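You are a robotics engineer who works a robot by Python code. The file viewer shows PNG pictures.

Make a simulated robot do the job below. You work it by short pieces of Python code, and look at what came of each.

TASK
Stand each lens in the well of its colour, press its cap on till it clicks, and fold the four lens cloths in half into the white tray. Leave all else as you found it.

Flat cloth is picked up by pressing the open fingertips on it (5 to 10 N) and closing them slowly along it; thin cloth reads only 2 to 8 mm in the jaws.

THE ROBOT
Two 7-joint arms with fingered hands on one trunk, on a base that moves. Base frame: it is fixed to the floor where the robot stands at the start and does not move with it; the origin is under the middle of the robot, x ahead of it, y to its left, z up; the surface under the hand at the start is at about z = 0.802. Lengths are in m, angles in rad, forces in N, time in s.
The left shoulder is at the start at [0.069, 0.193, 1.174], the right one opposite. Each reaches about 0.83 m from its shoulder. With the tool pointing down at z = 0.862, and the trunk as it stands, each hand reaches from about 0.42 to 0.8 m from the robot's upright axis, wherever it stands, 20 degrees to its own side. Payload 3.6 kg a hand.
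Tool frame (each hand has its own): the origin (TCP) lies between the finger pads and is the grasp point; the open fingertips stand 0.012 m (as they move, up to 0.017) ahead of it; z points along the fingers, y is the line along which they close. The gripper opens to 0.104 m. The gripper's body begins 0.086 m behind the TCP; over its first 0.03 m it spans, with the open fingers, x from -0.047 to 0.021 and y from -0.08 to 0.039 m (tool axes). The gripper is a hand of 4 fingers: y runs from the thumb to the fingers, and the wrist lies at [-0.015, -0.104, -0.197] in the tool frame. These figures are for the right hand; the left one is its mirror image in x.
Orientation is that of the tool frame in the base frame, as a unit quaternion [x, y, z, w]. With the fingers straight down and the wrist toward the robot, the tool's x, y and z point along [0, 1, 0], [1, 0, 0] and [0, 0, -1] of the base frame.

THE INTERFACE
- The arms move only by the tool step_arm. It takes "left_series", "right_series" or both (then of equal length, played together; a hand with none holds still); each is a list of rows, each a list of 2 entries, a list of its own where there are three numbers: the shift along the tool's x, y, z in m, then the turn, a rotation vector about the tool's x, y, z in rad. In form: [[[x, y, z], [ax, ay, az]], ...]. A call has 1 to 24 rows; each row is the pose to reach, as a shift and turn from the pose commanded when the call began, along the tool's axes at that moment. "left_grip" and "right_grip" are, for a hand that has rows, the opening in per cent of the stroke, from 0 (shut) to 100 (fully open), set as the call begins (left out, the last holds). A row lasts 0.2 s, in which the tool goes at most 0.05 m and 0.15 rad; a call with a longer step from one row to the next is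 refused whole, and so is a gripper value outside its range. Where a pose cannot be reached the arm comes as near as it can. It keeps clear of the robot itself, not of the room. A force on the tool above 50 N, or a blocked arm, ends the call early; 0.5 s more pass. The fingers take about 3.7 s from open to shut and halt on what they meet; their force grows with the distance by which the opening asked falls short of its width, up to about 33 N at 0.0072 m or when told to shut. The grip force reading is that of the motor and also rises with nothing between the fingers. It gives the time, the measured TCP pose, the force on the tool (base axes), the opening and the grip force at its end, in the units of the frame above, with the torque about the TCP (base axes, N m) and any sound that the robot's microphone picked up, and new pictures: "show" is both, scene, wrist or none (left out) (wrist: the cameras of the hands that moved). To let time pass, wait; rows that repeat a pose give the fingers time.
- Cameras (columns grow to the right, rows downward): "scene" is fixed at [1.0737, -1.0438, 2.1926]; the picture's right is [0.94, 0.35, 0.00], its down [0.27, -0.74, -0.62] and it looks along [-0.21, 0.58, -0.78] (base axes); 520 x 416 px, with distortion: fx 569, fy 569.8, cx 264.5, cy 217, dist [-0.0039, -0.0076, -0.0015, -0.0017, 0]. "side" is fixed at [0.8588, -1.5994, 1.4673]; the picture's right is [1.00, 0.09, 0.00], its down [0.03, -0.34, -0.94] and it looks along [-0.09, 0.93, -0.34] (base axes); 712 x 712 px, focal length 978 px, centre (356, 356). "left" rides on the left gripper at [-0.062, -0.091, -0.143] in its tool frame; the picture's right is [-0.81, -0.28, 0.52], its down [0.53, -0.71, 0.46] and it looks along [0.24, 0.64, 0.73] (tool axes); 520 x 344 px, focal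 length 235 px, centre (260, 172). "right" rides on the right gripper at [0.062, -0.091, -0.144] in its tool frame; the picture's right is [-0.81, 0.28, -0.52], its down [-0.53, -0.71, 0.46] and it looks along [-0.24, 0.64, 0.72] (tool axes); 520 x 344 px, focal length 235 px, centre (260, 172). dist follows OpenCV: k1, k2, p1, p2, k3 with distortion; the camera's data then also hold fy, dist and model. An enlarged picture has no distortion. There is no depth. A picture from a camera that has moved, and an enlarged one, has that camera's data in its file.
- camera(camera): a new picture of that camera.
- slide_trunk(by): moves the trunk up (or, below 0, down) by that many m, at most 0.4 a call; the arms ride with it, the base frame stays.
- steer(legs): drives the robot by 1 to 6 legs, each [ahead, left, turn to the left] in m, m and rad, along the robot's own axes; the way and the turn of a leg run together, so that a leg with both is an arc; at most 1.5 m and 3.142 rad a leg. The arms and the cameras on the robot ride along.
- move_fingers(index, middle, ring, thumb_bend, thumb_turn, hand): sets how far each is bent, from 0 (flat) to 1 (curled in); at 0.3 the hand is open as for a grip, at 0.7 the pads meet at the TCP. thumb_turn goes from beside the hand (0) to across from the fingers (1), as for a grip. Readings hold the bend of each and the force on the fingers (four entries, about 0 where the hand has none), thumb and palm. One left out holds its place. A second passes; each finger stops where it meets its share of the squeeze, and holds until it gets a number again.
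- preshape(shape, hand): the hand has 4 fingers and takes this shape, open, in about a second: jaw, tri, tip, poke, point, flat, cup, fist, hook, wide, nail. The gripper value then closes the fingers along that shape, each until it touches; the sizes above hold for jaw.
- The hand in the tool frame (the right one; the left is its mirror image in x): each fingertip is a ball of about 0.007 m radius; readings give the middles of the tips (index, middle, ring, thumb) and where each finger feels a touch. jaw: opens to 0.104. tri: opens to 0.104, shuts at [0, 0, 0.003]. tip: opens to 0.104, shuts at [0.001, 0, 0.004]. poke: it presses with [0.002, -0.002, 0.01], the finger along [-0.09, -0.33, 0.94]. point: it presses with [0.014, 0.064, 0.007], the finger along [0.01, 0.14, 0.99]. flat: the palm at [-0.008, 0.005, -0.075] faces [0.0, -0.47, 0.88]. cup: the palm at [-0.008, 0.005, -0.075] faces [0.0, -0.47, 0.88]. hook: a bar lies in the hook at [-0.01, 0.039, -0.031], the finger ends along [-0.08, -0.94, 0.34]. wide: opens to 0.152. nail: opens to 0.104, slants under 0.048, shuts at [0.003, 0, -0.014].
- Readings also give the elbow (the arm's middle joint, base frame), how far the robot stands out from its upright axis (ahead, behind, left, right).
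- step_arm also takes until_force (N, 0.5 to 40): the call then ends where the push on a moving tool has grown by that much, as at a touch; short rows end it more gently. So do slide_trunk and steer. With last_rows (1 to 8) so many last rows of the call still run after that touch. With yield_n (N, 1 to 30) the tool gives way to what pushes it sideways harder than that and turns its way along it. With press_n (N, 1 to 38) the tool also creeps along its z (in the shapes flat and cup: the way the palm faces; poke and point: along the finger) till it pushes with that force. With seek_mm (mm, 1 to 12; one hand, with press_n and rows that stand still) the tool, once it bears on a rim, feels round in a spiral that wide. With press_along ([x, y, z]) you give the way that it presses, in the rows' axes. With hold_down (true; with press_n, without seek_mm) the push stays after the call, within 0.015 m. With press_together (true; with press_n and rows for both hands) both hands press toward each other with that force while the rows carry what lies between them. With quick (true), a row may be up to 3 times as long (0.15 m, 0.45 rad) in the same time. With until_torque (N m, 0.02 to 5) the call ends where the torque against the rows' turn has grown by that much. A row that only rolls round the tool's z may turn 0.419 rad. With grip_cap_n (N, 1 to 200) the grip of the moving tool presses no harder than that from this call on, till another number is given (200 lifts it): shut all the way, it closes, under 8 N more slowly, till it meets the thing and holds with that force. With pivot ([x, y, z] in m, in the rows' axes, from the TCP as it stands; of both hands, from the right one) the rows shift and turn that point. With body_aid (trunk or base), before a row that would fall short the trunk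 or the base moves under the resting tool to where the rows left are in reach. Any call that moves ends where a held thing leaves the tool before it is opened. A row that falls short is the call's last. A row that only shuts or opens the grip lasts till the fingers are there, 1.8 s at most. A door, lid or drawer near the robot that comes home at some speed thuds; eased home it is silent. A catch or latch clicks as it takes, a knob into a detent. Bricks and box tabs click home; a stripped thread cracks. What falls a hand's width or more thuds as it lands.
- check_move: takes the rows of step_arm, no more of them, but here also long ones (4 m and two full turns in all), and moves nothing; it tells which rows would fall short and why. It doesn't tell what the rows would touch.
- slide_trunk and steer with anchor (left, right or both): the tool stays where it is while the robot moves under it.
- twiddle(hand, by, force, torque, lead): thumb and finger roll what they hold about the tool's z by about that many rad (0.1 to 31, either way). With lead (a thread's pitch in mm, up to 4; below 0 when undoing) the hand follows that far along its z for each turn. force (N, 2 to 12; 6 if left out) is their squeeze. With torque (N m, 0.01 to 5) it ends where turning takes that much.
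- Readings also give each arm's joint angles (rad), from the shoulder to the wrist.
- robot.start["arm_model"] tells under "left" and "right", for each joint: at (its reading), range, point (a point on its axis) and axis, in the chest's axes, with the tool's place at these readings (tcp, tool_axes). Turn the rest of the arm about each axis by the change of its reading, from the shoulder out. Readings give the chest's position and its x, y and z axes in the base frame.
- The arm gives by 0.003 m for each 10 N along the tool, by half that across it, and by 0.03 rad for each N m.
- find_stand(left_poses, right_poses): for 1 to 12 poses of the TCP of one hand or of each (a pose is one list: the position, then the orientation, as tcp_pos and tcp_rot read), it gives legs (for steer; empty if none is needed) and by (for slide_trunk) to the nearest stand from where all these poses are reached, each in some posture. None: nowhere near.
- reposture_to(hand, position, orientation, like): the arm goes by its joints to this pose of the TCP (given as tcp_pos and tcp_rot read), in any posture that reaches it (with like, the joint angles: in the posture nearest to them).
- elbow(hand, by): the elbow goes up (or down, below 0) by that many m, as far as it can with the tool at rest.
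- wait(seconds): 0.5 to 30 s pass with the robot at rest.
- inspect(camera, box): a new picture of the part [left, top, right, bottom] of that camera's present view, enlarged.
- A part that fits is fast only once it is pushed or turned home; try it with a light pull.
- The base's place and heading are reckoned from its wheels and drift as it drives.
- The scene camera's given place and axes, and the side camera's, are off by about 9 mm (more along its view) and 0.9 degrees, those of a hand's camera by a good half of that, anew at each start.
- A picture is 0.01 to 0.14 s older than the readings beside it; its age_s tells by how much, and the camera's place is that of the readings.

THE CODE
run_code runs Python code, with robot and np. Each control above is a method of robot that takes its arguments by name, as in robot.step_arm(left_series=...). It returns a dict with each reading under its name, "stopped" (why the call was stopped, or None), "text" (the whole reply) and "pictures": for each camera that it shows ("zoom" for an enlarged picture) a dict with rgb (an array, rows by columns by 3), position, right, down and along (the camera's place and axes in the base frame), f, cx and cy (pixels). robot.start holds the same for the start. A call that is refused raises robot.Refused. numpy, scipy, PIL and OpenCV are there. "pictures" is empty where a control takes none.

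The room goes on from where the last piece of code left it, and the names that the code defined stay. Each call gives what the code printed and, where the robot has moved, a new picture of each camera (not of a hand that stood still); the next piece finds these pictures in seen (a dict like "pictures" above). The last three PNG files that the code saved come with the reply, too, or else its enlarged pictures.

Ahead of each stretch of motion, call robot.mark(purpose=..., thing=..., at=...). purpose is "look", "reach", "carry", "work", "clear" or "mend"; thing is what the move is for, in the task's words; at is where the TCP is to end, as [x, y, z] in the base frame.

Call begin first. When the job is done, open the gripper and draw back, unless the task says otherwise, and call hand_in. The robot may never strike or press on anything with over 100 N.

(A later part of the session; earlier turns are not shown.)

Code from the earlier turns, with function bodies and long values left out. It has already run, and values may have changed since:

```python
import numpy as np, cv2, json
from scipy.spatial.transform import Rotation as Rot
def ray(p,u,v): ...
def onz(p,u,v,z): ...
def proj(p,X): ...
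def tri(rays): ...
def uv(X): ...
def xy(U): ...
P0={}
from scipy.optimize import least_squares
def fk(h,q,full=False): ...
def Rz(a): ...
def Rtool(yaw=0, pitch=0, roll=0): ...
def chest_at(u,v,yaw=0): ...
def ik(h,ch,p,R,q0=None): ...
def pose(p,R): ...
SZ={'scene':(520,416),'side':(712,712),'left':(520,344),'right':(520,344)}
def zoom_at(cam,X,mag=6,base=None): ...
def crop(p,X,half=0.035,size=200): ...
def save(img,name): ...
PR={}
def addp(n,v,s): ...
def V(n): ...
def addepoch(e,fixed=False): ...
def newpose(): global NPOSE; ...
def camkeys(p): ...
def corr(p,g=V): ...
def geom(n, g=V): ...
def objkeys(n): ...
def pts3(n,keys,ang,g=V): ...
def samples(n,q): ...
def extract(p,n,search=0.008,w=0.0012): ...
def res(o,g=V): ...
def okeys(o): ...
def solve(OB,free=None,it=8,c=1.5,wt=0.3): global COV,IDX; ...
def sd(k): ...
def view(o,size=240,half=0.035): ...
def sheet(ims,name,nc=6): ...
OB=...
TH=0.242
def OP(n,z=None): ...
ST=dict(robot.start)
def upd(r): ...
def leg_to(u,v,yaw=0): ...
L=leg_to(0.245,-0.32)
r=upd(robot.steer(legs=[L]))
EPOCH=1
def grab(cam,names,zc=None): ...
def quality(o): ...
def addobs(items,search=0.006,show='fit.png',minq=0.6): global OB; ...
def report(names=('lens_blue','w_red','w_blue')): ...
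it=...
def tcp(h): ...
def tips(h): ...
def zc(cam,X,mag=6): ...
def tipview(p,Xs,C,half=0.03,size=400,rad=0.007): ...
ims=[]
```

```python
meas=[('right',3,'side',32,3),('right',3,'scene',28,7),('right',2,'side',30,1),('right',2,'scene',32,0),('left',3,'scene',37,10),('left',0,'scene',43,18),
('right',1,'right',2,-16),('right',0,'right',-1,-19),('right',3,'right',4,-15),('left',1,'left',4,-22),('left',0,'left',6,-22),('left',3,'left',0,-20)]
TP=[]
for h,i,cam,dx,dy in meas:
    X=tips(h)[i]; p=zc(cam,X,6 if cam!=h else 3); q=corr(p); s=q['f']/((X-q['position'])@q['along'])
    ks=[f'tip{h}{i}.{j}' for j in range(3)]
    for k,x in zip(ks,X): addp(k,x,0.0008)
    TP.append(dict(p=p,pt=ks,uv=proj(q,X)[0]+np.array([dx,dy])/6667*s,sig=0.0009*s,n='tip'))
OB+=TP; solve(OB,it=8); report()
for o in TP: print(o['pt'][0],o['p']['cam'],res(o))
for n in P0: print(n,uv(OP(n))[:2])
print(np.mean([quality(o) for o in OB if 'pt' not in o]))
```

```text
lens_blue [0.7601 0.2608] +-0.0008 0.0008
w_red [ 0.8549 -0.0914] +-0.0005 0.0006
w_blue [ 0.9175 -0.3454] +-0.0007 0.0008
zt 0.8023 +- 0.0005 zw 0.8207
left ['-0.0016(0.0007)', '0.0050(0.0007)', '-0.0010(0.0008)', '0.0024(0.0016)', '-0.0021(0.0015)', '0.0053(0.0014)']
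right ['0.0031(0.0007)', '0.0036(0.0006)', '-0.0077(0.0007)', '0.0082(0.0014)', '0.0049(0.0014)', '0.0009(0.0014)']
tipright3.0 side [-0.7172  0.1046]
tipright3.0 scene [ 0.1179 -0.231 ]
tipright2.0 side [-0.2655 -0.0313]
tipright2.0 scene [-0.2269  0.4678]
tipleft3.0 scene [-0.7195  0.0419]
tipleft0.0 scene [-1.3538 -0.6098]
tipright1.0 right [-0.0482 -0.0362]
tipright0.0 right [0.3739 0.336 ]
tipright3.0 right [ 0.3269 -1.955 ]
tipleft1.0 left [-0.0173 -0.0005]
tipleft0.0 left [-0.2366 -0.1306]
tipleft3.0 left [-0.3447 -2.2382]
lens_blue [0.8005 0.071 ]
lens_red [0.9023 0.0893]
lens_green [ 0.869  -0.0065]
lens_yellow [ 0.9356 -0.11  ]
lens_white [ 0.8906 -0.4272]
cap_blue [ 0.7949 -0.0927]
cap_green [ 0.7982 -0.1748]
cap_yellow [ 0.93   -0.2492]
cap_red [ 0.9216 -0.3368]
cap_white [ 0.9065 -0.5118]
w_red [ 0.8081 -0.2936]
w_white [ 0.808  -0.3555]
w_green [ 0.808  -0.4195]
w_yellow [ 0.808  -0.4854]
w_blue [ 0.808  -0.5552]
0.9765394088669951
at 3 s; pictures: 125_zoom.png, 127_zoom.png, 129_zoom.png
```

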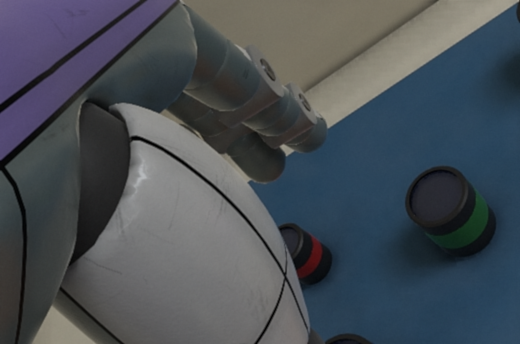

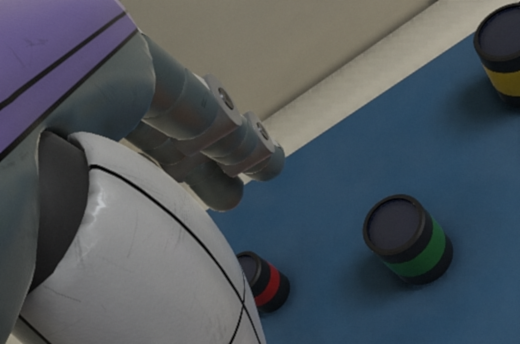

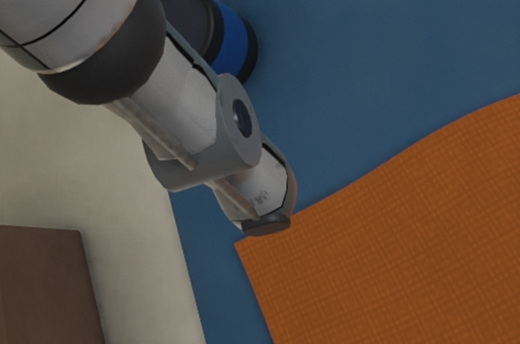

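```python
OB=[o for o in OB if not('pt' in o and o['p']['cam'] in('left','right') and '3.' in o['pt'][0])]; solve(OB,it=3); report()
from scipy.interpolate import PchipInterpolator, CubicSpline
CMD={h:tcp(h) for h in('left','right')}
def sync(h): CMD[h]=tcp(h)
def bez(P,t):
    P=[np.array(p,float) for p in P]
    while len(P)>1: P=[a*(1-t)+b*t for a,b in zip(P[:-1],P[1:])]
    return P[0]
def curve(p0,via,p1,rad=0.04):
    # polyline with rounded corners
    W=[np.array(p0,float)]+[np.array(v,float) for v in via]+[np.array(p1,float)]; out=[W[0]]
    for a,b,c in zip(W[:-2],W[1:-1],W[2:]):
        la,lc=np.linalg.norm(a-b),np.linalg.norm(c-b)
        if la<1e-6 or lc<1e-6: continue
        s=b+(a-b)/la*min(rad,la*(0.5 if a is not W[0] else 0.6)); e=b+(c-b)/lc*min(rad,lc*(0.5 if c is not W[-1] else 0.6))
        out+=[bez([s,b,e],t) for t in np.linspace(0,1,12)]
    out.append(W[-1]); out=np.array(out); d=np.r_[0,np.cumsum(np.linalg.norm(np.diff(out,axis=0),axis=1))]
    return out,d
def ease(n):
    if n<=2: return np.arange(1,n+1)/n
    v=np.ones(n); m=min(3,n//3+1)
    for i in range(m): v[i]=min(v[i],(i+1)/(m+1)); v[-1-i]=min(v[-1-i],(i+0.8)/(m+1))
    return np.cumsum(v)/v.sum()
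def need(h,p,R,via,v,w):
    p0,R0=CMD[h]; L=curve(p0,via,p)[1][-1]; a=Rot.from_matrix(R0.T@R).magnitude()
    for n in range(1,60):
        m=np.diff(np.r_[0,ease(n)]).max()
        if m*L<=v and m*a<=w: return n
def path(h,p,R,via,n):
    p0,R0=CMD[h]; c,d=curve(p0,via,p); rv=Rot.from_matrix(R0.T@R).as_rotvec()
    return [(np.array([np.interp(s*d[-1],d,c[:,j]) for j in range(3)]),R0@Rot.from_rotvec(rv*s).as_matrix()) for s in ease(n)]
def rows_of(h,poses):
    p0,R0=CMD[h]; return [[[float(x) for x in R0.T@(p-p0)],[float(x) for x in Rot.from_matrix(R0.T@R).as_rotvec()]] for p,R in poses]
def brief(r,hs):
    print('t %.1f stopped:'%r['clock'],r['stopped'])
    for h in hs:
        print(' ',h,'uv',uv(r[h+'_tcp_pos']),'err',np.round((np.array(r[h+'_tcp_pos'])-CMD[h][0])*1000,1),'rot %.3f'%Rot.from_matrix(CMD[h][1].T@tcp(h)[1]).magnitude(),'F',r[h+'_wrist_force'],'gap',r[h+'_finger_gap'],'grip',r[h+'_grip_force'],'ff',r[h+'_finger forces'],'elbow',uv(r[h+'_elbow']))
    std=set(robot.start.keys())
    ex=[l for l in r['text'].split('\n') if l.split(':')[0] not in std]
    if ex: print('  >>',ex)
def play(P,grip={},**kw):
    a={h+'_series':rows_of(h,P[h]) for h in P}; a.update({h+'_grip':float(g) for h,g in grip.items()}); a.update(kw)
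    r=upd(robot.step_arm(**a))
    for h in P:
        CMD[h]=P[h][-1]
    brief(r,P)
    for h in P:
        if r['stopped'] or 'press_n' in kw or np.linalg.norm(np.array(r[h+'_tcp_pos'])-CMD[h][0])>0.008: sync(h)
    return r
def plan(T,v=0.04,w=0.12,n=None):
    T={h:(np.array(t[0],float),CMD[h][1] if t[1] is None else t[1],t[2] if len(t)>2 else []) for h,t in T.items()}
    n=n or max(need(h,*T[h],v,w) for h in T)
    return {h:path(h,*T[h],n) for h in T}
def go(T,grip={},v=0.04,w=0.12,n=None,**kw): return play(plan(T,v,w,n),grip,**kw)
def check(P): print(robot.check_move(**{h+'_series':rows_of(h,P[h]) for h in P})['text'])
def mark(purpose,thing,at): robot.mark(purpose=purpose,thing=thing,at=[float(x) for x in at])
def pct(gap): return float(np.clip(gap/0.104*100,0,100))
mark('reach','white lens and blue lens',OP('lens_white',0.837))
for h in('right','left'):
    r=upd(robot.preshape(shape='tri',hand=h)); print(r[h+'_fingertips'],r[h+'_bend'])
P=plan({'right':(OP('lens_white',0.885),Rtool(0.25)),'left':(OP('lens_blue',0.90),Rtool(0.25))},v=0.025)
check(P)
```

```text
lens_blue [0.7598 0.2608] +-0.0008 0.0009
w_red [ 0.8547 -0.0915] +-0.0005 0.0006
w_blue [ 0.9174 -0.3455] +-0.0007 0.0008
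zt 0.8023 +- 0.0005 zw 0.8207
left ['-0.0014(0.0008)', '0.0053(0.0007)', '-0.0014(0.0009)', '0.0024(0.0016)', '-0.0024(0.0015)', '0.0050(0.0015)']
right ['0.0030(0.0008)', '0.0039(0.0006)', '-0.0080(0.0007)', '0.0083(0.0014)', '0.0050(0.0014)', '0.0007(0.0015)']
[[0.0082, 0.0581, 0.0033], [-0.0096, 0.0592, 0.0037], [-0.025, -0.0064, -0.0505], [0.0003, -0.0593, 0.0021]] [0.31, 0.3, 0.92, 0.3, 0.97]
[[-0.0075, 0.0578, 0.0029], [0.0093, 0.0584, 0.0046], [0.0251, -0.0077, -0.0512], [-0.0002, -0.0594, 0.0019]] [0.31, 0.3, 0.92, 0.3, 0.97]
every row is in reach
left fingertips at the last pose, as now bent (base frame): [[0.815, 0.281, 0.897], [0.808, 0.296, 0.896], [0.741, 0.279, 0.951], [0.708, 0.233, 0.898]]
right fingertips at the last pose, as now bent (base frame): [[1.014, -0.167, 0.882], [1.023, -0.182, 0.881], [0.973, -0.227, 0.94], [0.914, -0.23, 0.883]]
at 5 s; pictures: scene, side
```

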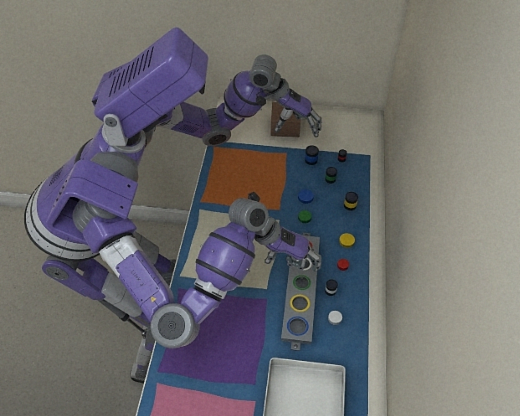

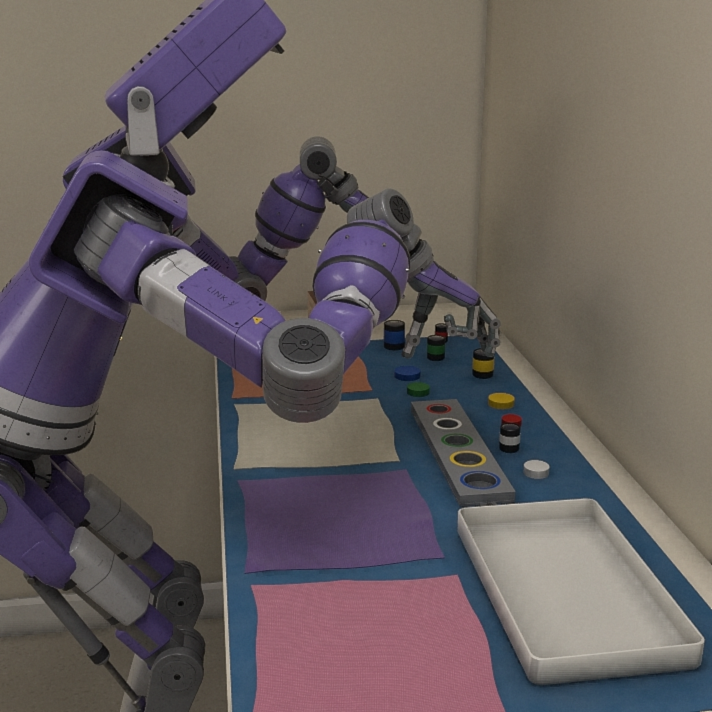

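```python
r=play(P,{'right':pct(0.055),'left':pct(0.067)})
print(r['right_fingertips'],r['left_fingertips'],r['left_joint angles'],r['right_joint angles'])
it=grab('right',['w_red','w_white','cap_yellow','cap_red','lens_white','cap_green'])+grab('left',['lens_green','lens_yellow','cap_blue','cap_green','lens_blue'])
sheet([view(extract(p,n,0.003),200) for p,n in it],'fit.png')
```

```text
t 7.5 stopped: None
  right uv [ 0.8913 -0.4276  0.8848] err [ 1.  -0.1 -0.2] rot 0.005 F [-0.3, 0.0, 0.0] gap 0.0535 grip 0.1 ff [0.0, 0.0, 0.1, 0.0, 0.1, 0.0] elbow [ 0.5763 -0.6531  1.036 ]
  left uv [0.8009 0.071  0.8996] err [ 0.7  0.1 -0.4] rot 0.002 F [-0.2, 0.5, -0.1] gap 0.0667 grip 0.0 ff [0.1, 0.1, 0.1, 0.0, 0.1, 0.0] elbow [0.45   0.0496 0.945 ]
  >> ["left joints allow a turn about the tool's z of: [2.094, -2.618]", "right joints allow a turn about the tool's z of: [1.92, -0.349]"]
[[0.009, 0.0341, 0.0034], [-0.0088, 0.034, 0.0038], [-0.0251, -0.0071, -0.055], [0.0004, -0.0346, 0.0026]] [[-0.009, 0.0409, 0.0033], [0.0088, 0.0396, 0.0038], [0.0248, -0.0068, -0.0547], [-0.0004, -0.041, 0.0033]] [0.871, 0.579, 0.108, 1.796, 0.449, -1.58, 0.22] [1.471, 0.562, -0.979, 1.541, -2.409, 1.23, -2.578]
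at 8 s; pictures: scene, right, left, side, fit.png
```

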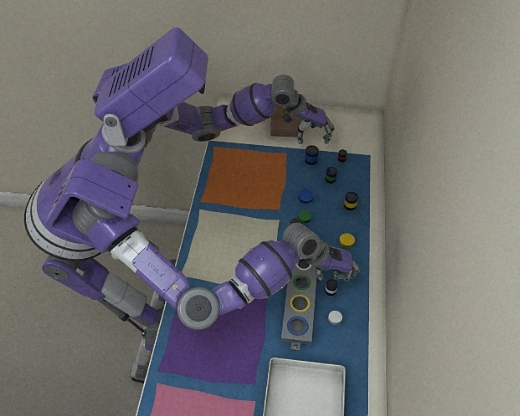

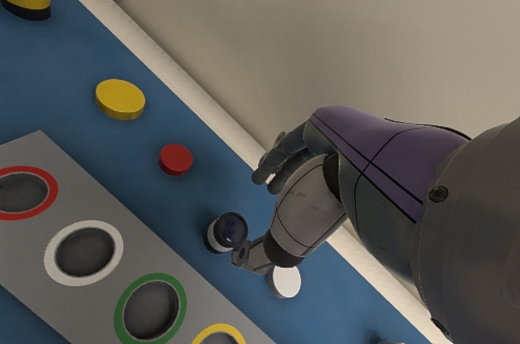

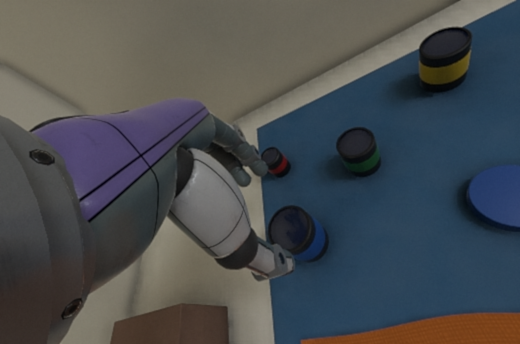

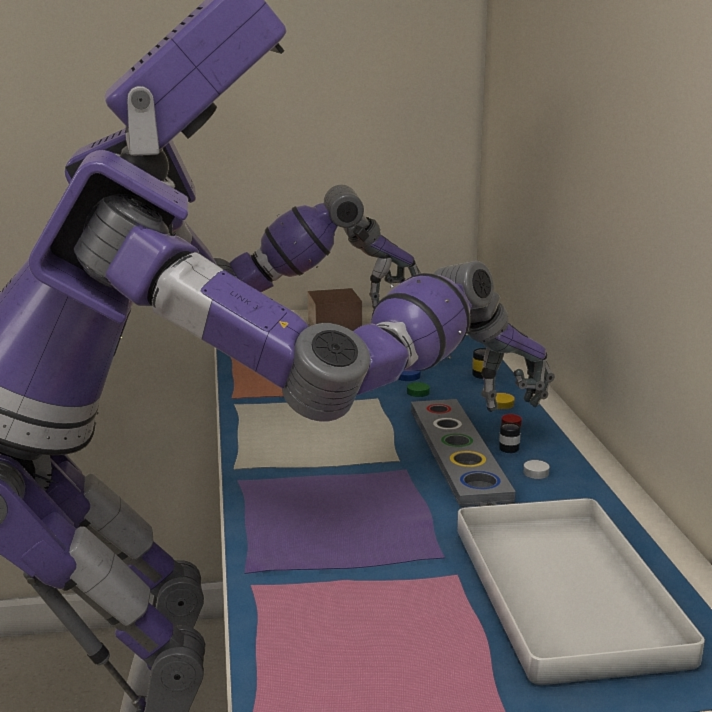

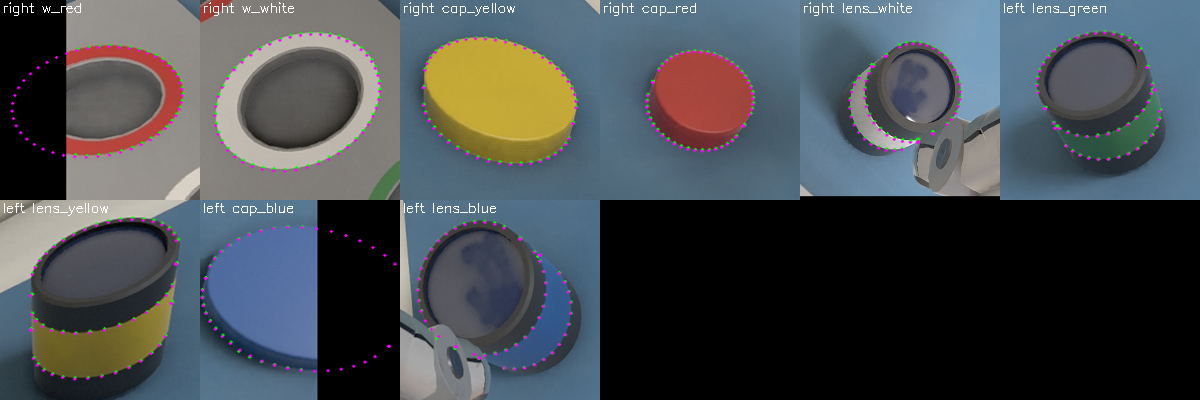

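```python
addobs(it,0.002,show=None); report()
def lens_grasp(c): return OP('lens_'+c,V('zt')+V(f'lens_{c}.h')-0.0075)
def hold(hs,n=1): return {h:[CMD[h]]*n for h in hs}
def gpos(c,R): return lens_grasp(c)-R[:,1]*0.0007
Rr=Rtool(0.25); Rl=Rtool(0.25)
r=go({'right':(gpos('white',Rr),Rr),'left':(gpos('blue',Rl),Rl)},v=0.02)
r=play(hold(['left','right']),{'left':0,'right':0},grip_cap_n=12)
print(r['right_fingertips'],r['left_fingertips'])
```

```text
[('right', 'w_red', np.float64(0.62)), ('right', 'w_white', np.float64(1.0)), ('right', 'cap_yellow', np.float64(1.0)), ('right', 'cap_red', np.float64(0.98)), ('right', 'lens_white', np.float64(0.9)), ('left', 'lens_green', np.float64(0.86)), ('left', 'lens_yellow', np.float64(0.98)), ('left', 'cap_blue', np.float64(0.5)), ('left', 'lens_blue', np.float64(0.79))]
lens_blue [0.7599 0.2608] +-0.0007 0.0007
w_red [ 0.8547 -0.0914] +-0.0005 0.0006
w_blue [ 0.9174 -0.3454] +-0.0007 0.0008
zt 0.8023 +- 0.0005 zw 0.8208
left ['-0.0014(0.0007)', '0.0056(0.0006)', '-0.0011(0.0007)', '0.0032(0.0014)', '-0.0026(0.0014)', '0.0051(0.0013)']
right ['0.0028(0.0007)', '0.0040(0.0005)', '-0.0081(0.0006)', '0.0084(0.0012)', '0.0052(0.0012)', '0.0008(0.0013)']
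t 8.8 stopped: None
  right uv [ 0.8903 -0.4275  0.8343] err [ 0.6 -0.1 -0.3] rot 0.005 F [-0.1, 0.2, 0.3] gap 0.0535 grip 0.1 ff [0.0, 0.0, 0.0, 0.0, 0.0, 0.0] elbow [ 0.568 -0.649  1.018]
  left uv [0.8003 0.071  0.8461] err [ 0.7  0.2 -0.5] rot 0.002 F [-0.1, 0.4, 0.2] gap 0.0667 grip 0.0 ff [0.0, 0.0, 0.0, 0.0, 0.0, 0.0] elbow [0.4301 0.0401 0.929 ]
  >> ["left joints allow a turn about the tool's z of: [1.92, -2.618]", "right joints allow a turn about the tool's z of: [1.92, -0.349]"]
t 10.8 stopped: None
  left uv [0.8005 0.0706 0.8463] err [ 0.9 -0.1 -0.3] rot 0.002 F [0.8, 0.2, 0.5] gap 0.036 grip 8.3 ff [4.3, 3.8, 0.0, 0.0, 7.9, 0.1] elbow [0.4301 0.0401 0.929 ]
  right uv [ 0.8903 -0.4276  0.8343] err [ 0.6 -0.2 -0.3] rot 0.003 F [0.1, 0.3, 0.1] gap 0.0234 grip 12.1 ff [5.8, 5.5, 0.0, 0.0, 11.3, 0.1] elbow [ 0.568 -0.649  1.018]
  >> ['left_mean force: [0.37, 0.45, 0.43]', 'left_touch: [[-0.0074, 0.0197, 0.0035], [0.0079, 0.0205, 0.0042], -, [0.0006, -0.0225, 0.0028]]', 'right_mean force: [-0.03, 0.27, 0.22]', 'right_touch: [[0.0081, 0.013, 0.0041], [-0.0071, 0.0132, 0.0038], -, [0.0004, -0.0174, 0.0023]]', "left joints allow a turn about the tool's z of: [1.92, -2.618]", "right joints allow a turn about the tool's z of: [1.92, -0.349]"]
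[[0.0094, 0.0182, 0.0039], [-0.0092, 0.0181, 0.0041], [-0.0253, -0.0068, -0.061], [-0.0006, -0.0216, 0.0036]] [[-0.0093, 0.0247, 0.0044], [0.0087, 0.0251, 0.004], [0.0256, -0.0068, -0.0604], [0.0002, -0.0282, 0.0026]]
at 11 s; pictures: scene, right, left, side
```

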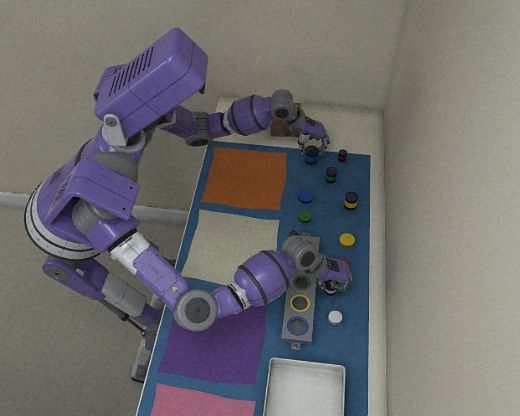

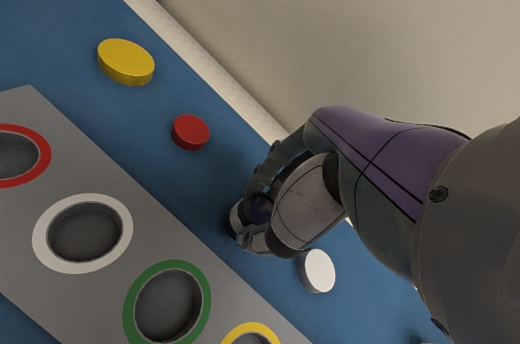

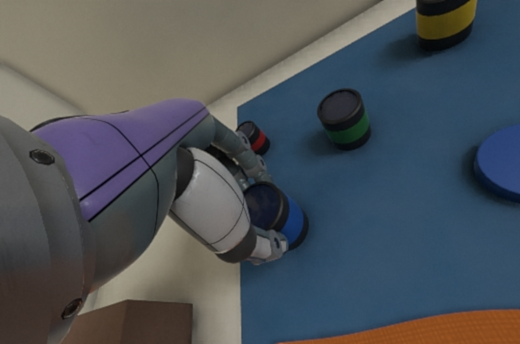

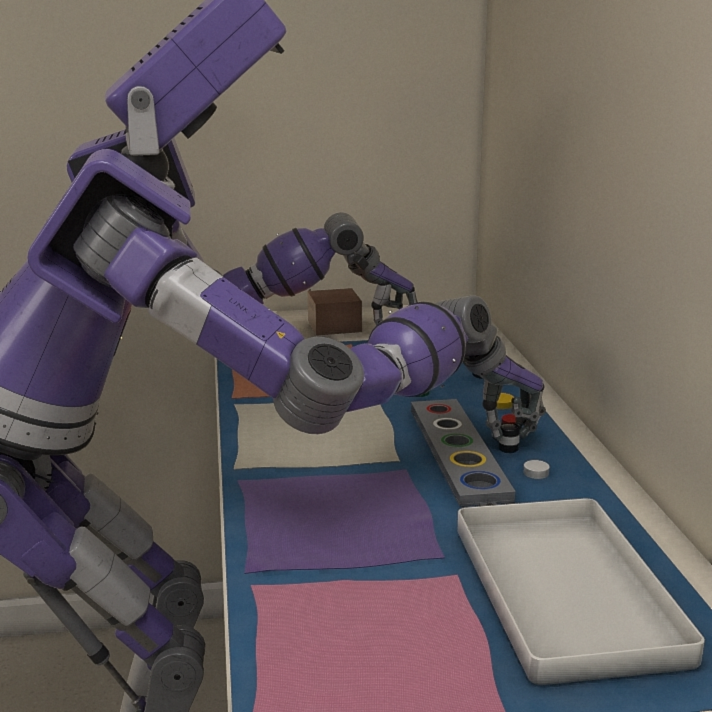

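```python
_pts3=pts3; _objkeys=objkeys
def pts3(n,keys,ang,g=V):
    X=_pts3(n,keys,ang,g)
    if n+'.ax' in PR:
        B=np.array([g(n+'.x'),g(n+'.y'),g(n+'.z')]); X=(X-B)@cv2.Rodrigues(np.array([g(n+'.ax'),g(n+'.ay'),0.]))[0].T+B
    return X
def objkeys(n): return _objkeys(n)+([n+'.ax',n+'.ay'] if n+'.ax' in PR else [])
NH=0
def measure(b,X,cams,sig=0.002,tsig=0.03,search=0.003,show='held.png',extra=[]):
    # pose of the base centre of object b, expected at X
    global NH; NH+=1; n=f'{b}_h{NH}'
    for k,x in zip('xyz',X): addp(f'{n}.{k}',x,sig)
    addp(n+'.ax',0,tsig); addp(n+'.ay',0,tsig)
    items=[];ex=[]
    for c in cams:
        g=grab(c,[n]+(extra if c in('left','right') else [])); items+=[a for a in g if a[1]==n]; ex+=[a for a in g if a[1]!=n]
    if ex:
        eo=[extract(p,m,0.002) for p,m in ex]; eo=[o for o in eo if len(o['A'])>8]
        solve(eo,free={k for o in eo for k in okeys(o) if k[0]=='N'},it=3); print('  pose noise',[round(V(k)*1000,2) for k in okeys(eo[0]) if k[0]=='N'],[round(quality(o),2) for o in eo])
    free={f'{n}.{k}' for k in('x','y','z','ax','ay')}
    os_=[extract(p,n,search) for p,_ in items]; os_=[o for o in os_ if len(o['A'])>3]; solve(os_,free,it=4,c=1.0)
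    for rep in range(2):
        os_=[extract(p,n,0,0.001) for p,_ in items]; os_=[o for o in os_ if len(o['A'])>3]; solve(os_,free,it=4,c=1.0)
    B=np.array([V(f'{n}.{k}') for k in 'xyz']); T=np.array([V(n+'.ax'),V(n+'.ay')])
    print(' ',b,'base',B,'vs expected mm',np.round((B-X)*1000,1),'sd',[round(sd(f'{n}.{k}')*1000,2) for k in 'xyz'],'tilt',T,'q',[(o['p']['cam'],round(quality(o),2)) for o in os_])
    if show: sheet([view(o,420,0.04) for o in os_],show,len(os_))
    return B,T
def touch_centre(h,r0):
    T=[t for t in ST[h+'_touch'] if t is not None and not isinstance(t,str)]; T=np.array(T,float)
    c=least_squares(lambda c:np.linalg.norm(T[:,:2]-c[:2],axis=1)-c[2],[0,0,r0]).x; return c
print(ST['right_touch'])
HELD={}
def take(h,n):
    p,R=tcp(h); HELD[h]=R.T@(OP(n)-p); print(h,'in hand',HELD[h],'touch',touch_centre(h,0.02))
take('right','lens_white'); take('left','lens_blue')
def held_at(h): p,R=tcp(h); return p+R@HELD[h]
def tcp_for(h,X,R): return np.array(X)-R@HELD[h]
UP=np.array([0,0,1.])
W=OP('w_white',V('zw')+0.005); T=tcp_for('right',W,Rr)
mark('carry','white lens',tcp_for('right',OP('w_white',0.806),Rr))
r=go({'right':(T,Rr,[CMD['right'][0]+UP*0.045,T+UP*0.02])},v=0.025)
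B,Tl=measure('lens_white',held_at('right'),['scene','side','right'],extra=['w_red','cap_yellow','cap_green'])
print('offset to well',(B-W)*1000)
```

```text
[[0.0081, 0.013, 0.0041], [-0.0071, 0.0132, 0.0038], None, [0.0004, -0.0174, 0.0023]]
right in hand [0.0005 0.0004 0.032 ] touch [ 0.0003 -0.0012  0.0162]
left in hand [ 0.0004 -0.      0.044 ] touch [ 0.0013 -0.0005  0.022 ]
t 13.2 stopped: None
  right uv [ 0.8085 -0.3562  0.8576] err [ 0.9 -0.  -0.1] rot 0.003 F [0.1, 0.4, -0.4] gap 0.0231 grip 11.5 ff [6.1, 5.5, 0.0, 0.0, 11.7, 0.0] elbow [ 0.5622 -0.6393  1.002 ]
  >> ['left_touch: [[-0.0067, 0.0198, 0.0034], [0.0077, 0.0203, 0.0032], -, [-0.0002, -0.0214, 0.0029]]', 'right_touch: [[0.0084, 0.0133, 0.0043], [-0.007, 0.0133, 0.0039], -, [0.0015, -0.0173, 0.0028]]', "right joints allow a turn about the tool's z of: [2.618, -0.524]"]
  pose noise [np.float64(0.01), np.float64(-0.04), np.float64(-0.07), np.float64(-0.08), np.float64(0.0), np.float64(-0.13)] [np.float64(1.0), np.float64(1.0), np.float64(0.98)]
  lens_white base [ 0.8691 -0.1516  0.8256] vs expected mm [-1.2  0.  -0. ] sd [np.float64(0.29), np.float64(0.29), np.float64(0.09)] tilt [ 0.0092 -0.0127] q [('scene', np.float64(0.72)), ('side', np.float64(0.72)), ('right', np.float64(0.6))]
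offset to well [-0.3993 -0.0423 -0.131 ]
at 13 s; pictures: scene, right, side, held.png
```

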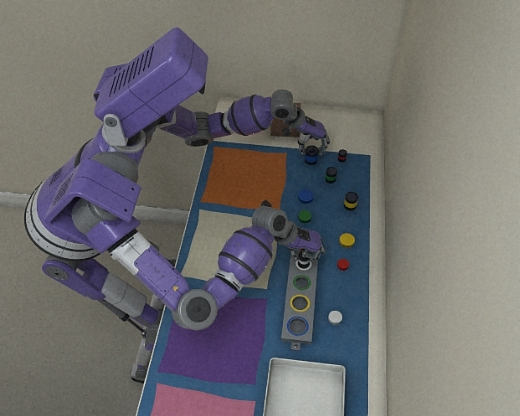

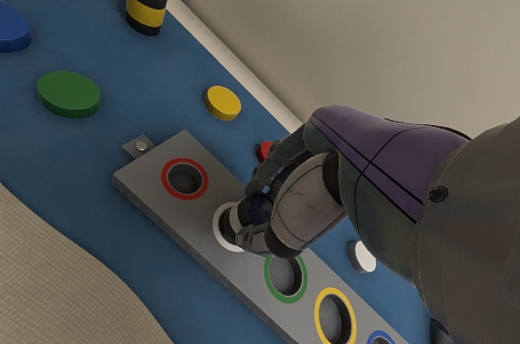

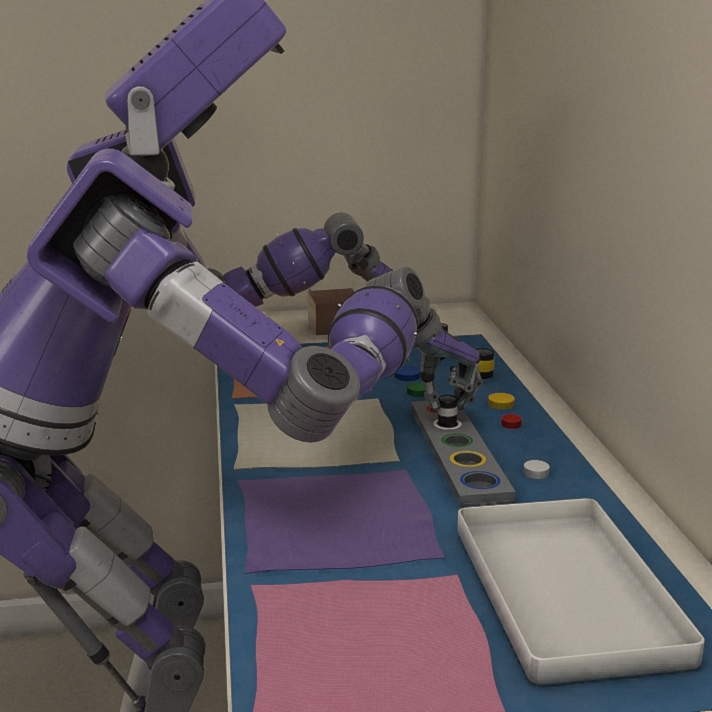

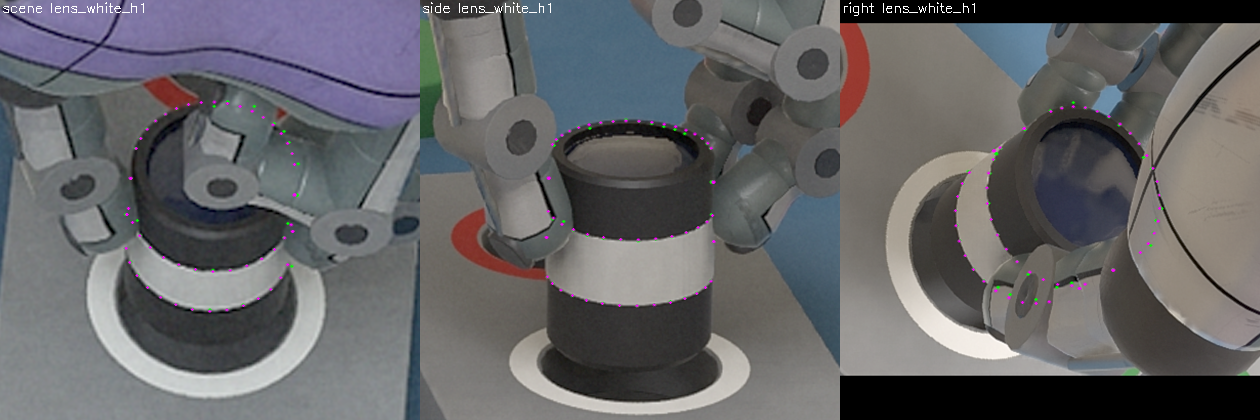

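```python
def insert(h,B,W,zfloor=0.8025,f=4):
    p,R=CMD[h]; d=np.r_[(W-B)[:2],0]; dz=B[2]-zfloor
    P=[(p+d*min(1,(i+1)/1)-UP*dz*s,R) for i,s in enumerate(np.linspace(0,1,7)[1:])]
    z0=tcp(h)[0][2]; r=play({h:P},until_force=f); print('base z now %.4f'%(B[2]+tcp(h)[0][2]-z0)); return r
r=insert('right',B,W)
```

```text
t 15.2 stopped: stopped in row 6 (right hand): the force on the tool changed by as much as was asked; the commanded pose now lies on the row's line, as far along as the tool got
  right uv [ 0.8091 -0.3564  0.839 ] err [ 1.1 -0.   4.4] rot 0.005 F [-0.2, -0.3, 0.7] gap 0.0238 grip 12.1 ff [6.4, 5.6, 0.0, 0.1, 12.3, 0.0] elbow [ 0.5583 -0.6384  0.996 ]
  >> ['left_touch: [[-0.0066, 0.0201, 0.0037], [0.0075, 0.0204, 0.004], -, [-0.0007, -0.0221, 0.0025]]', 'right_touch: [[0.0076, 0.0129, 0.0035], [-0.0071, 0.0133, 0.0048], -, [0.0008, -0.0176, 0.0027]]', "right joints allow a turn about the tool's z of: [2.443, -0.524]", "stopped in row 6 (right hand): the force on the tool changed by as much as was asked; the commanded pose now lies on the row's line, as far along as the tool got"]
base z now 0.8070
at 15 s; pictures: scene, right, side
```

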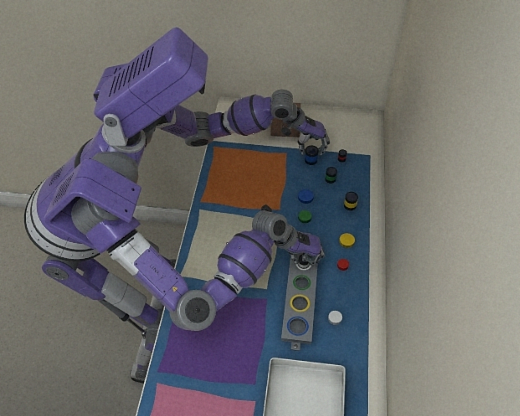

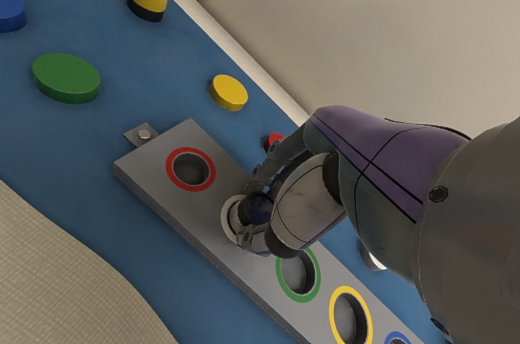

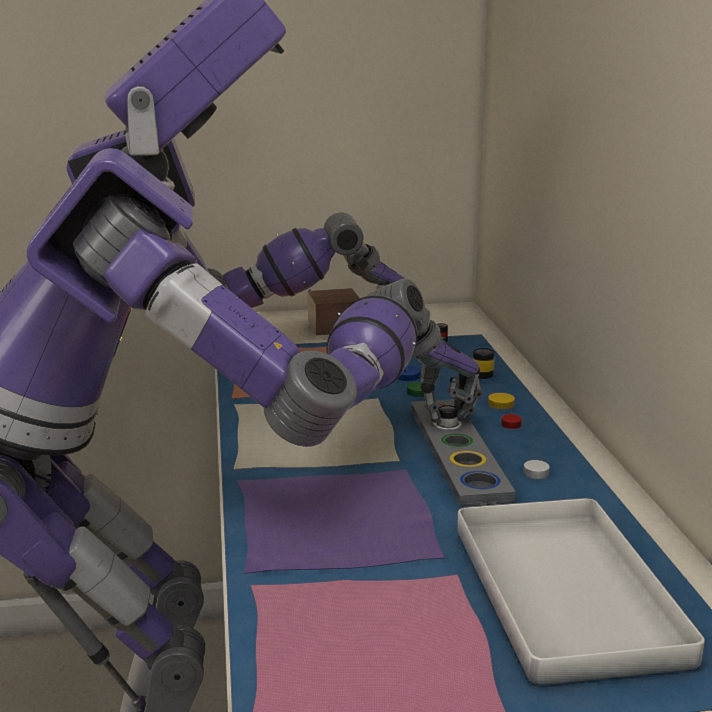

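```python
mark('clear','white lens',CMD['right'][0]+UP*0.06)
r=play(hold(['right']),{'right':pct(0.05)})
Rl=Rtool(-0.5); W=OP('w_blue',V('zw')+0.005); T=tcp_for('left',W,Rl); pl=CMD['left'][0]; pr=CMD['right'][0]
park=xy([0.60,-0.80,0.94])
P=plan({'left':(T,Rl,[np.r_[pl[:2],0.92],np.r_[T[:2],0.92]]),'right':(park,Rtool(-0.55),[np.r_[pr[:2],0.93]])},v=0.042)
print(len(P['left'])); check(P)
```

```text
t 16.6 stopped: None
  right uv [ 0.8081 -0.3566  0.839 ] err [-0.9 -0.5  0. ] rot 0.002 F [-0.2, 0.0, 0.0] gap 0.0488 grip 0.1 ff [0.1, 0.1, 0.0, 0.1, 0.0, 0.1] elbow [ 0.558  -0.6394  0.996 ]
  >> ['left_mean force: [0.06, 0.57, 0.66]', 'left_touch: [[-0.0067, 0.0198, 0.0039], [0.0072, 0.0198, 0.0038], -, [-0.0002, -0.022, 0.0028]]', 'right_mean force: [-0.23, -0.02, 0.26]', "right joints allow a turn about the tool's z of: [2.443, -0.524]"]
21
every row is in reach
left fingertips at the last pose, as now bent (base frame): [[0.938, -0.361, 0.865], [0.943, -0.345, 0.865], [0.92, -0.321, 0.934], [0.89, -0.339, 0.866]]
right fingertips at the last pose, as now bent (base frame): [[0.806, -0.634, 0.934], [0.8, -0.652, 0.934], [0.758, -0.655, 0.994], [0.741, -0.623, 0.935]]
at 17 s; pictures: scene, right, side
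```

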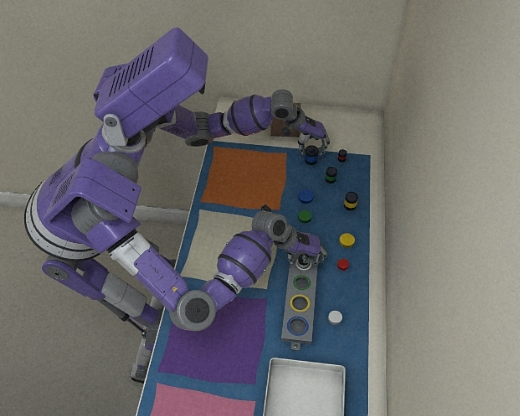

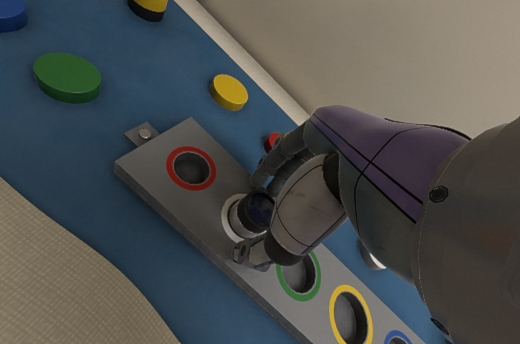

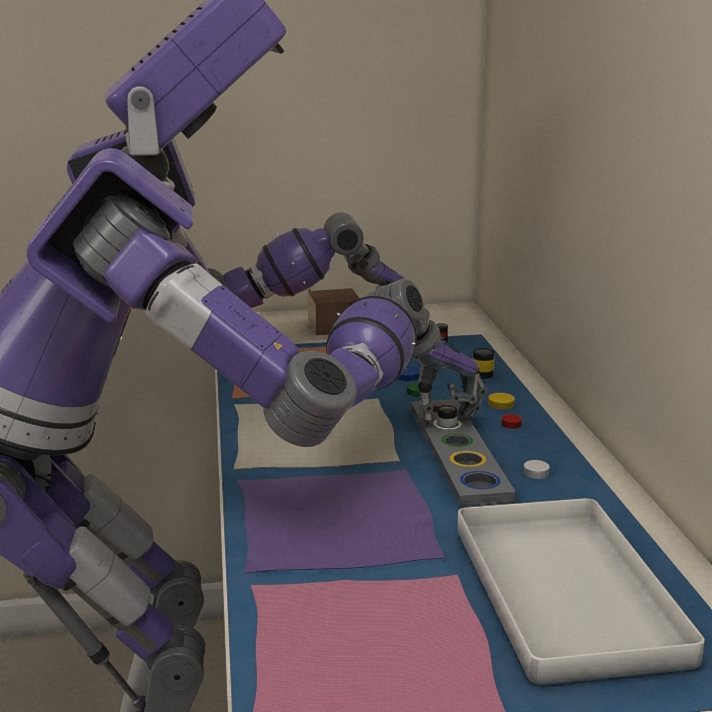

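```python
mark('carry','blue lens',tcp_for('left',OP('w_blue',0.807),Rl))
r=play(P)
print(r['left_joint angles'])
B,Tl=measure('lens_blue',held_at('left'),['scene','side','left'],extra=['cap_white'])
print('offset to well',(B-W)*1000)
```

```text
t 21.3 stopped: None
  left uv [ 0.8076 -0.5564  0.8689] err [ 0.1 -0.8 -0.8] rot 0.004 F [-0.1, -0.1, -1.0] gap 0.0363 grip 12.2 ff [6.2, 6.1, 0.0, 0.0, 11.8, 0.0] elbow [ 0.6116 -0.2262  1.087 ]
  right uv [ 0.598  -0.8     0.9375] err [-1.9 -0.5 -2.5] rot 0.008 F [-0.2, -0.1, 0.4] gap 0.0492 grip 0.1 ff [0.1, 0.0, 0.0, 0.0, 0.0, 0.1] elbow [ 0.2713 -0.787   1.309 ]
  >> ['left_touch: [[-0.0087, 0.0202, 0.0041], [0.0062, 0.0204, 0.0043], -, [-0.0013, -0.0222, 0.0029]]', "left joints allow a turn about the tool's z of: [1.047, -0.349]", "right joints allow a turn about the tool's z of: [1.396, -2.443]"]
[1.751, -0.248, -1.524, 1.042, 0.761, -1.084, 0.911]
  pose noise [np.float64(0.26), np.float64(0.28), np.float64(0.38), np.float64(0.38), np.float64(-0.51), np.float64(0.11)] [np.float64(0.18)]
  lens_blue base [ 0.917  -0.3468  0.8262] vs expected mm [-0.6 -0.5  1.2] sd [np.float64(0.25), np.float64(0.23), np.float64(0.1)] tilt [-0.0168 -0.005 ] q [('scene', np.float64(0.45)), ('side', np.float64(0.76)), ('left', np.float64(0.57))]
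offset to well [-0.3392 -1.4443  0.4101]
at 21 s; pictures: scene, right, left, side, held.png
```

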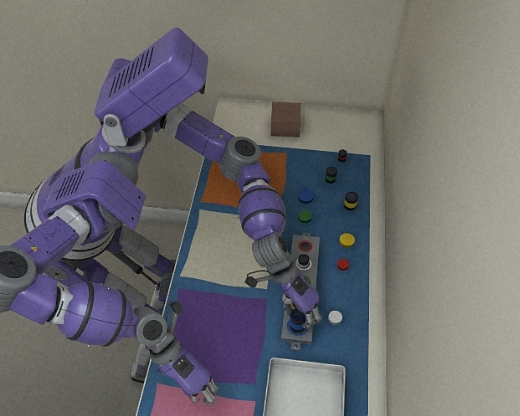

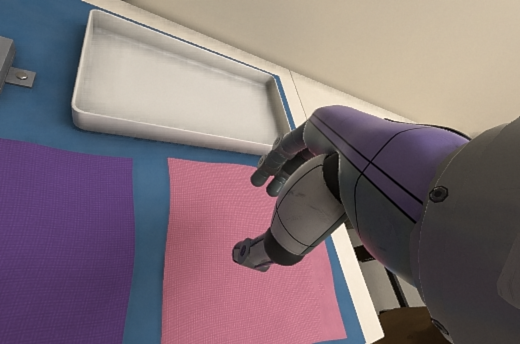

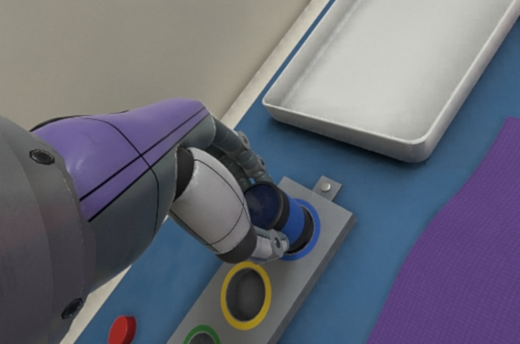

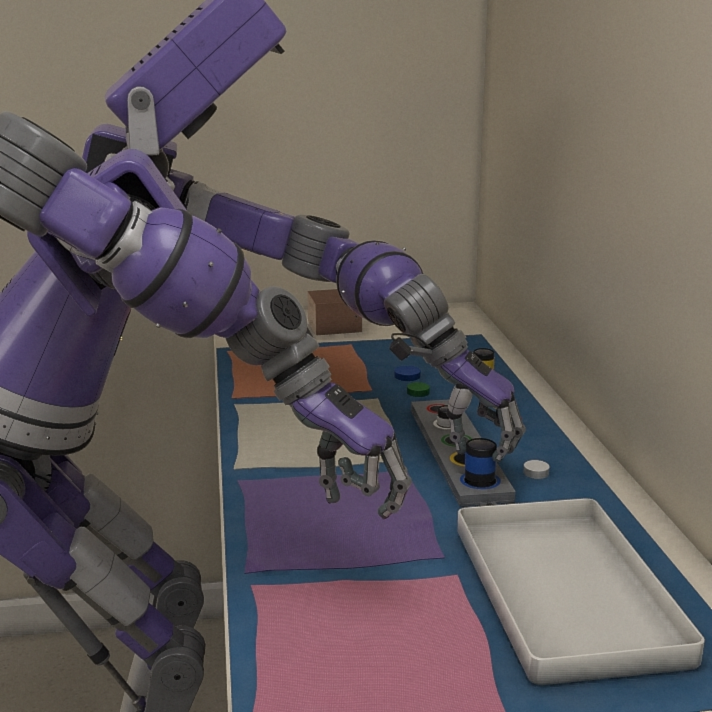

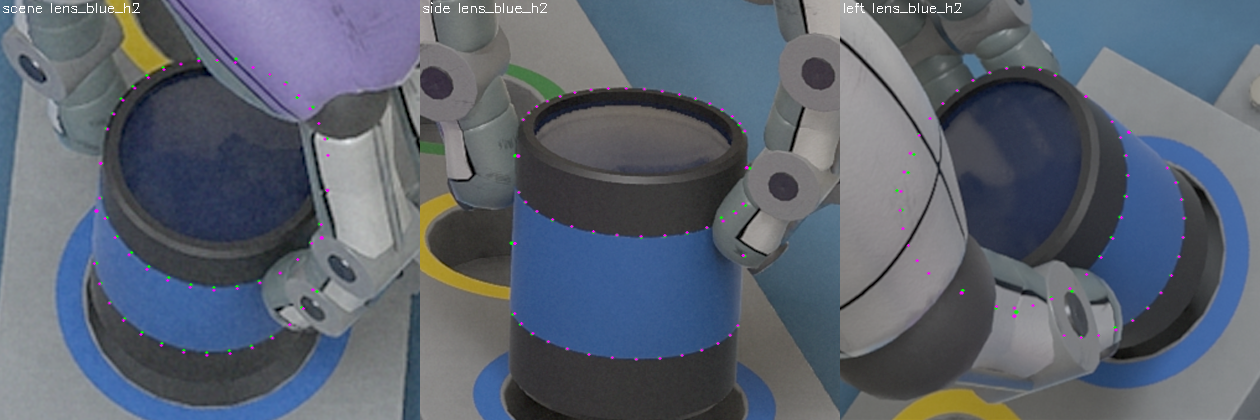

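```python
addobs(grab('left',['w_yellow','cap_red','w_green']),0.003,show=None,minq=0.7); report()
W=OP('w_blue',V('zw')+0.005)
B,Tl=measure('lens_blue',held_at('left'),['scene','side','left'],extra=['w_yellow','cap_red'])
print('offset to well',(B-W)*1000)
if np.linalg.norm((B-W)[:2])<0.003: r=insert('left',B,W,0.804)
```

```text
[('left', 'w_yellow', np.float64(0.96)), ('left', 'cap_red', np.float64(0.7))]
lens_blue [0.7594 0.261 ] +-0.0006 0.0006
w_red [ 0.8547 -0.0917] +-0.0005 0.0005
w_blue [ 0.9176 -0.3462] +-0.0006 0.0006
zt 0.8022 +- 0.0005 zw 0.8206
left ['-0.0015(0.0005)', '0.0059(0.0006)', '-0.0018(0.0006)', '0.0027(0.0012)', '-0.0031(0.0012)', '0.0046(0.0009)']
right ['0.0033(0.0006)', '0.0043(0.0005)', '-0.0084(0.0006)', '0.0088(0.0010)', '0.0050(0.0011)', '0.0002(0.0010)']
  pose noise [np.float64(-0.17), np.float64(0.08), np.float64(0.24), np.float64(0.56), np.float64(-0.09), np.float64(0.73)] [np.float64(0.96), np.float64(0.7)]
  lens_blue base [ 0.9164 -0.3467  0.8254] vs expected mm [-1.2 -0.3  0.5] sd [np.float64(0.24), np.float64(0.22), np.float64(0.1)] tilt [-0.0185  0.0067] q [('scene', np.float64(0.6)), ('side', np.float64(0.83)), ('left', np.float64(0.66))]
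offset to well [-1.1942 -0.4804 -0.2255]
t 23.3 stopped: stopped in row 6 (left hand): the force on the tool changed by as much as was asked; the commanded pose now lies on the row's line, as far along as the tool got
  left uv [ 0.8088 -0.5565  0.8503] err [ 0.1 -1.2  2. ] rot 0.002 F [0.2, 0.2, 1.1] gap 0.0366 grip 11.5 ff [5.7, 6.6, 0.1, 0.0, 12.2, 0.0] elbow [ 0.6075 -0.2303  1.078 ]
  >> ['left_touch: [[-0.0087, 0.0192, 0.0032], [0.0072, 0.0198, 0.0045], -, [-0.0004, -0.0217, 0.0036]]', "left joints allow a turn about the tool's z of: [0.873, -0.349]", "stopped in row 6 (left hand): the force on the tool changed by as much as was asked; the commanded pose now lies on the row's line, as far along as the tool got"]
base z now 0.8068
at 23 s; pictures: scene, left, side, held.png
```

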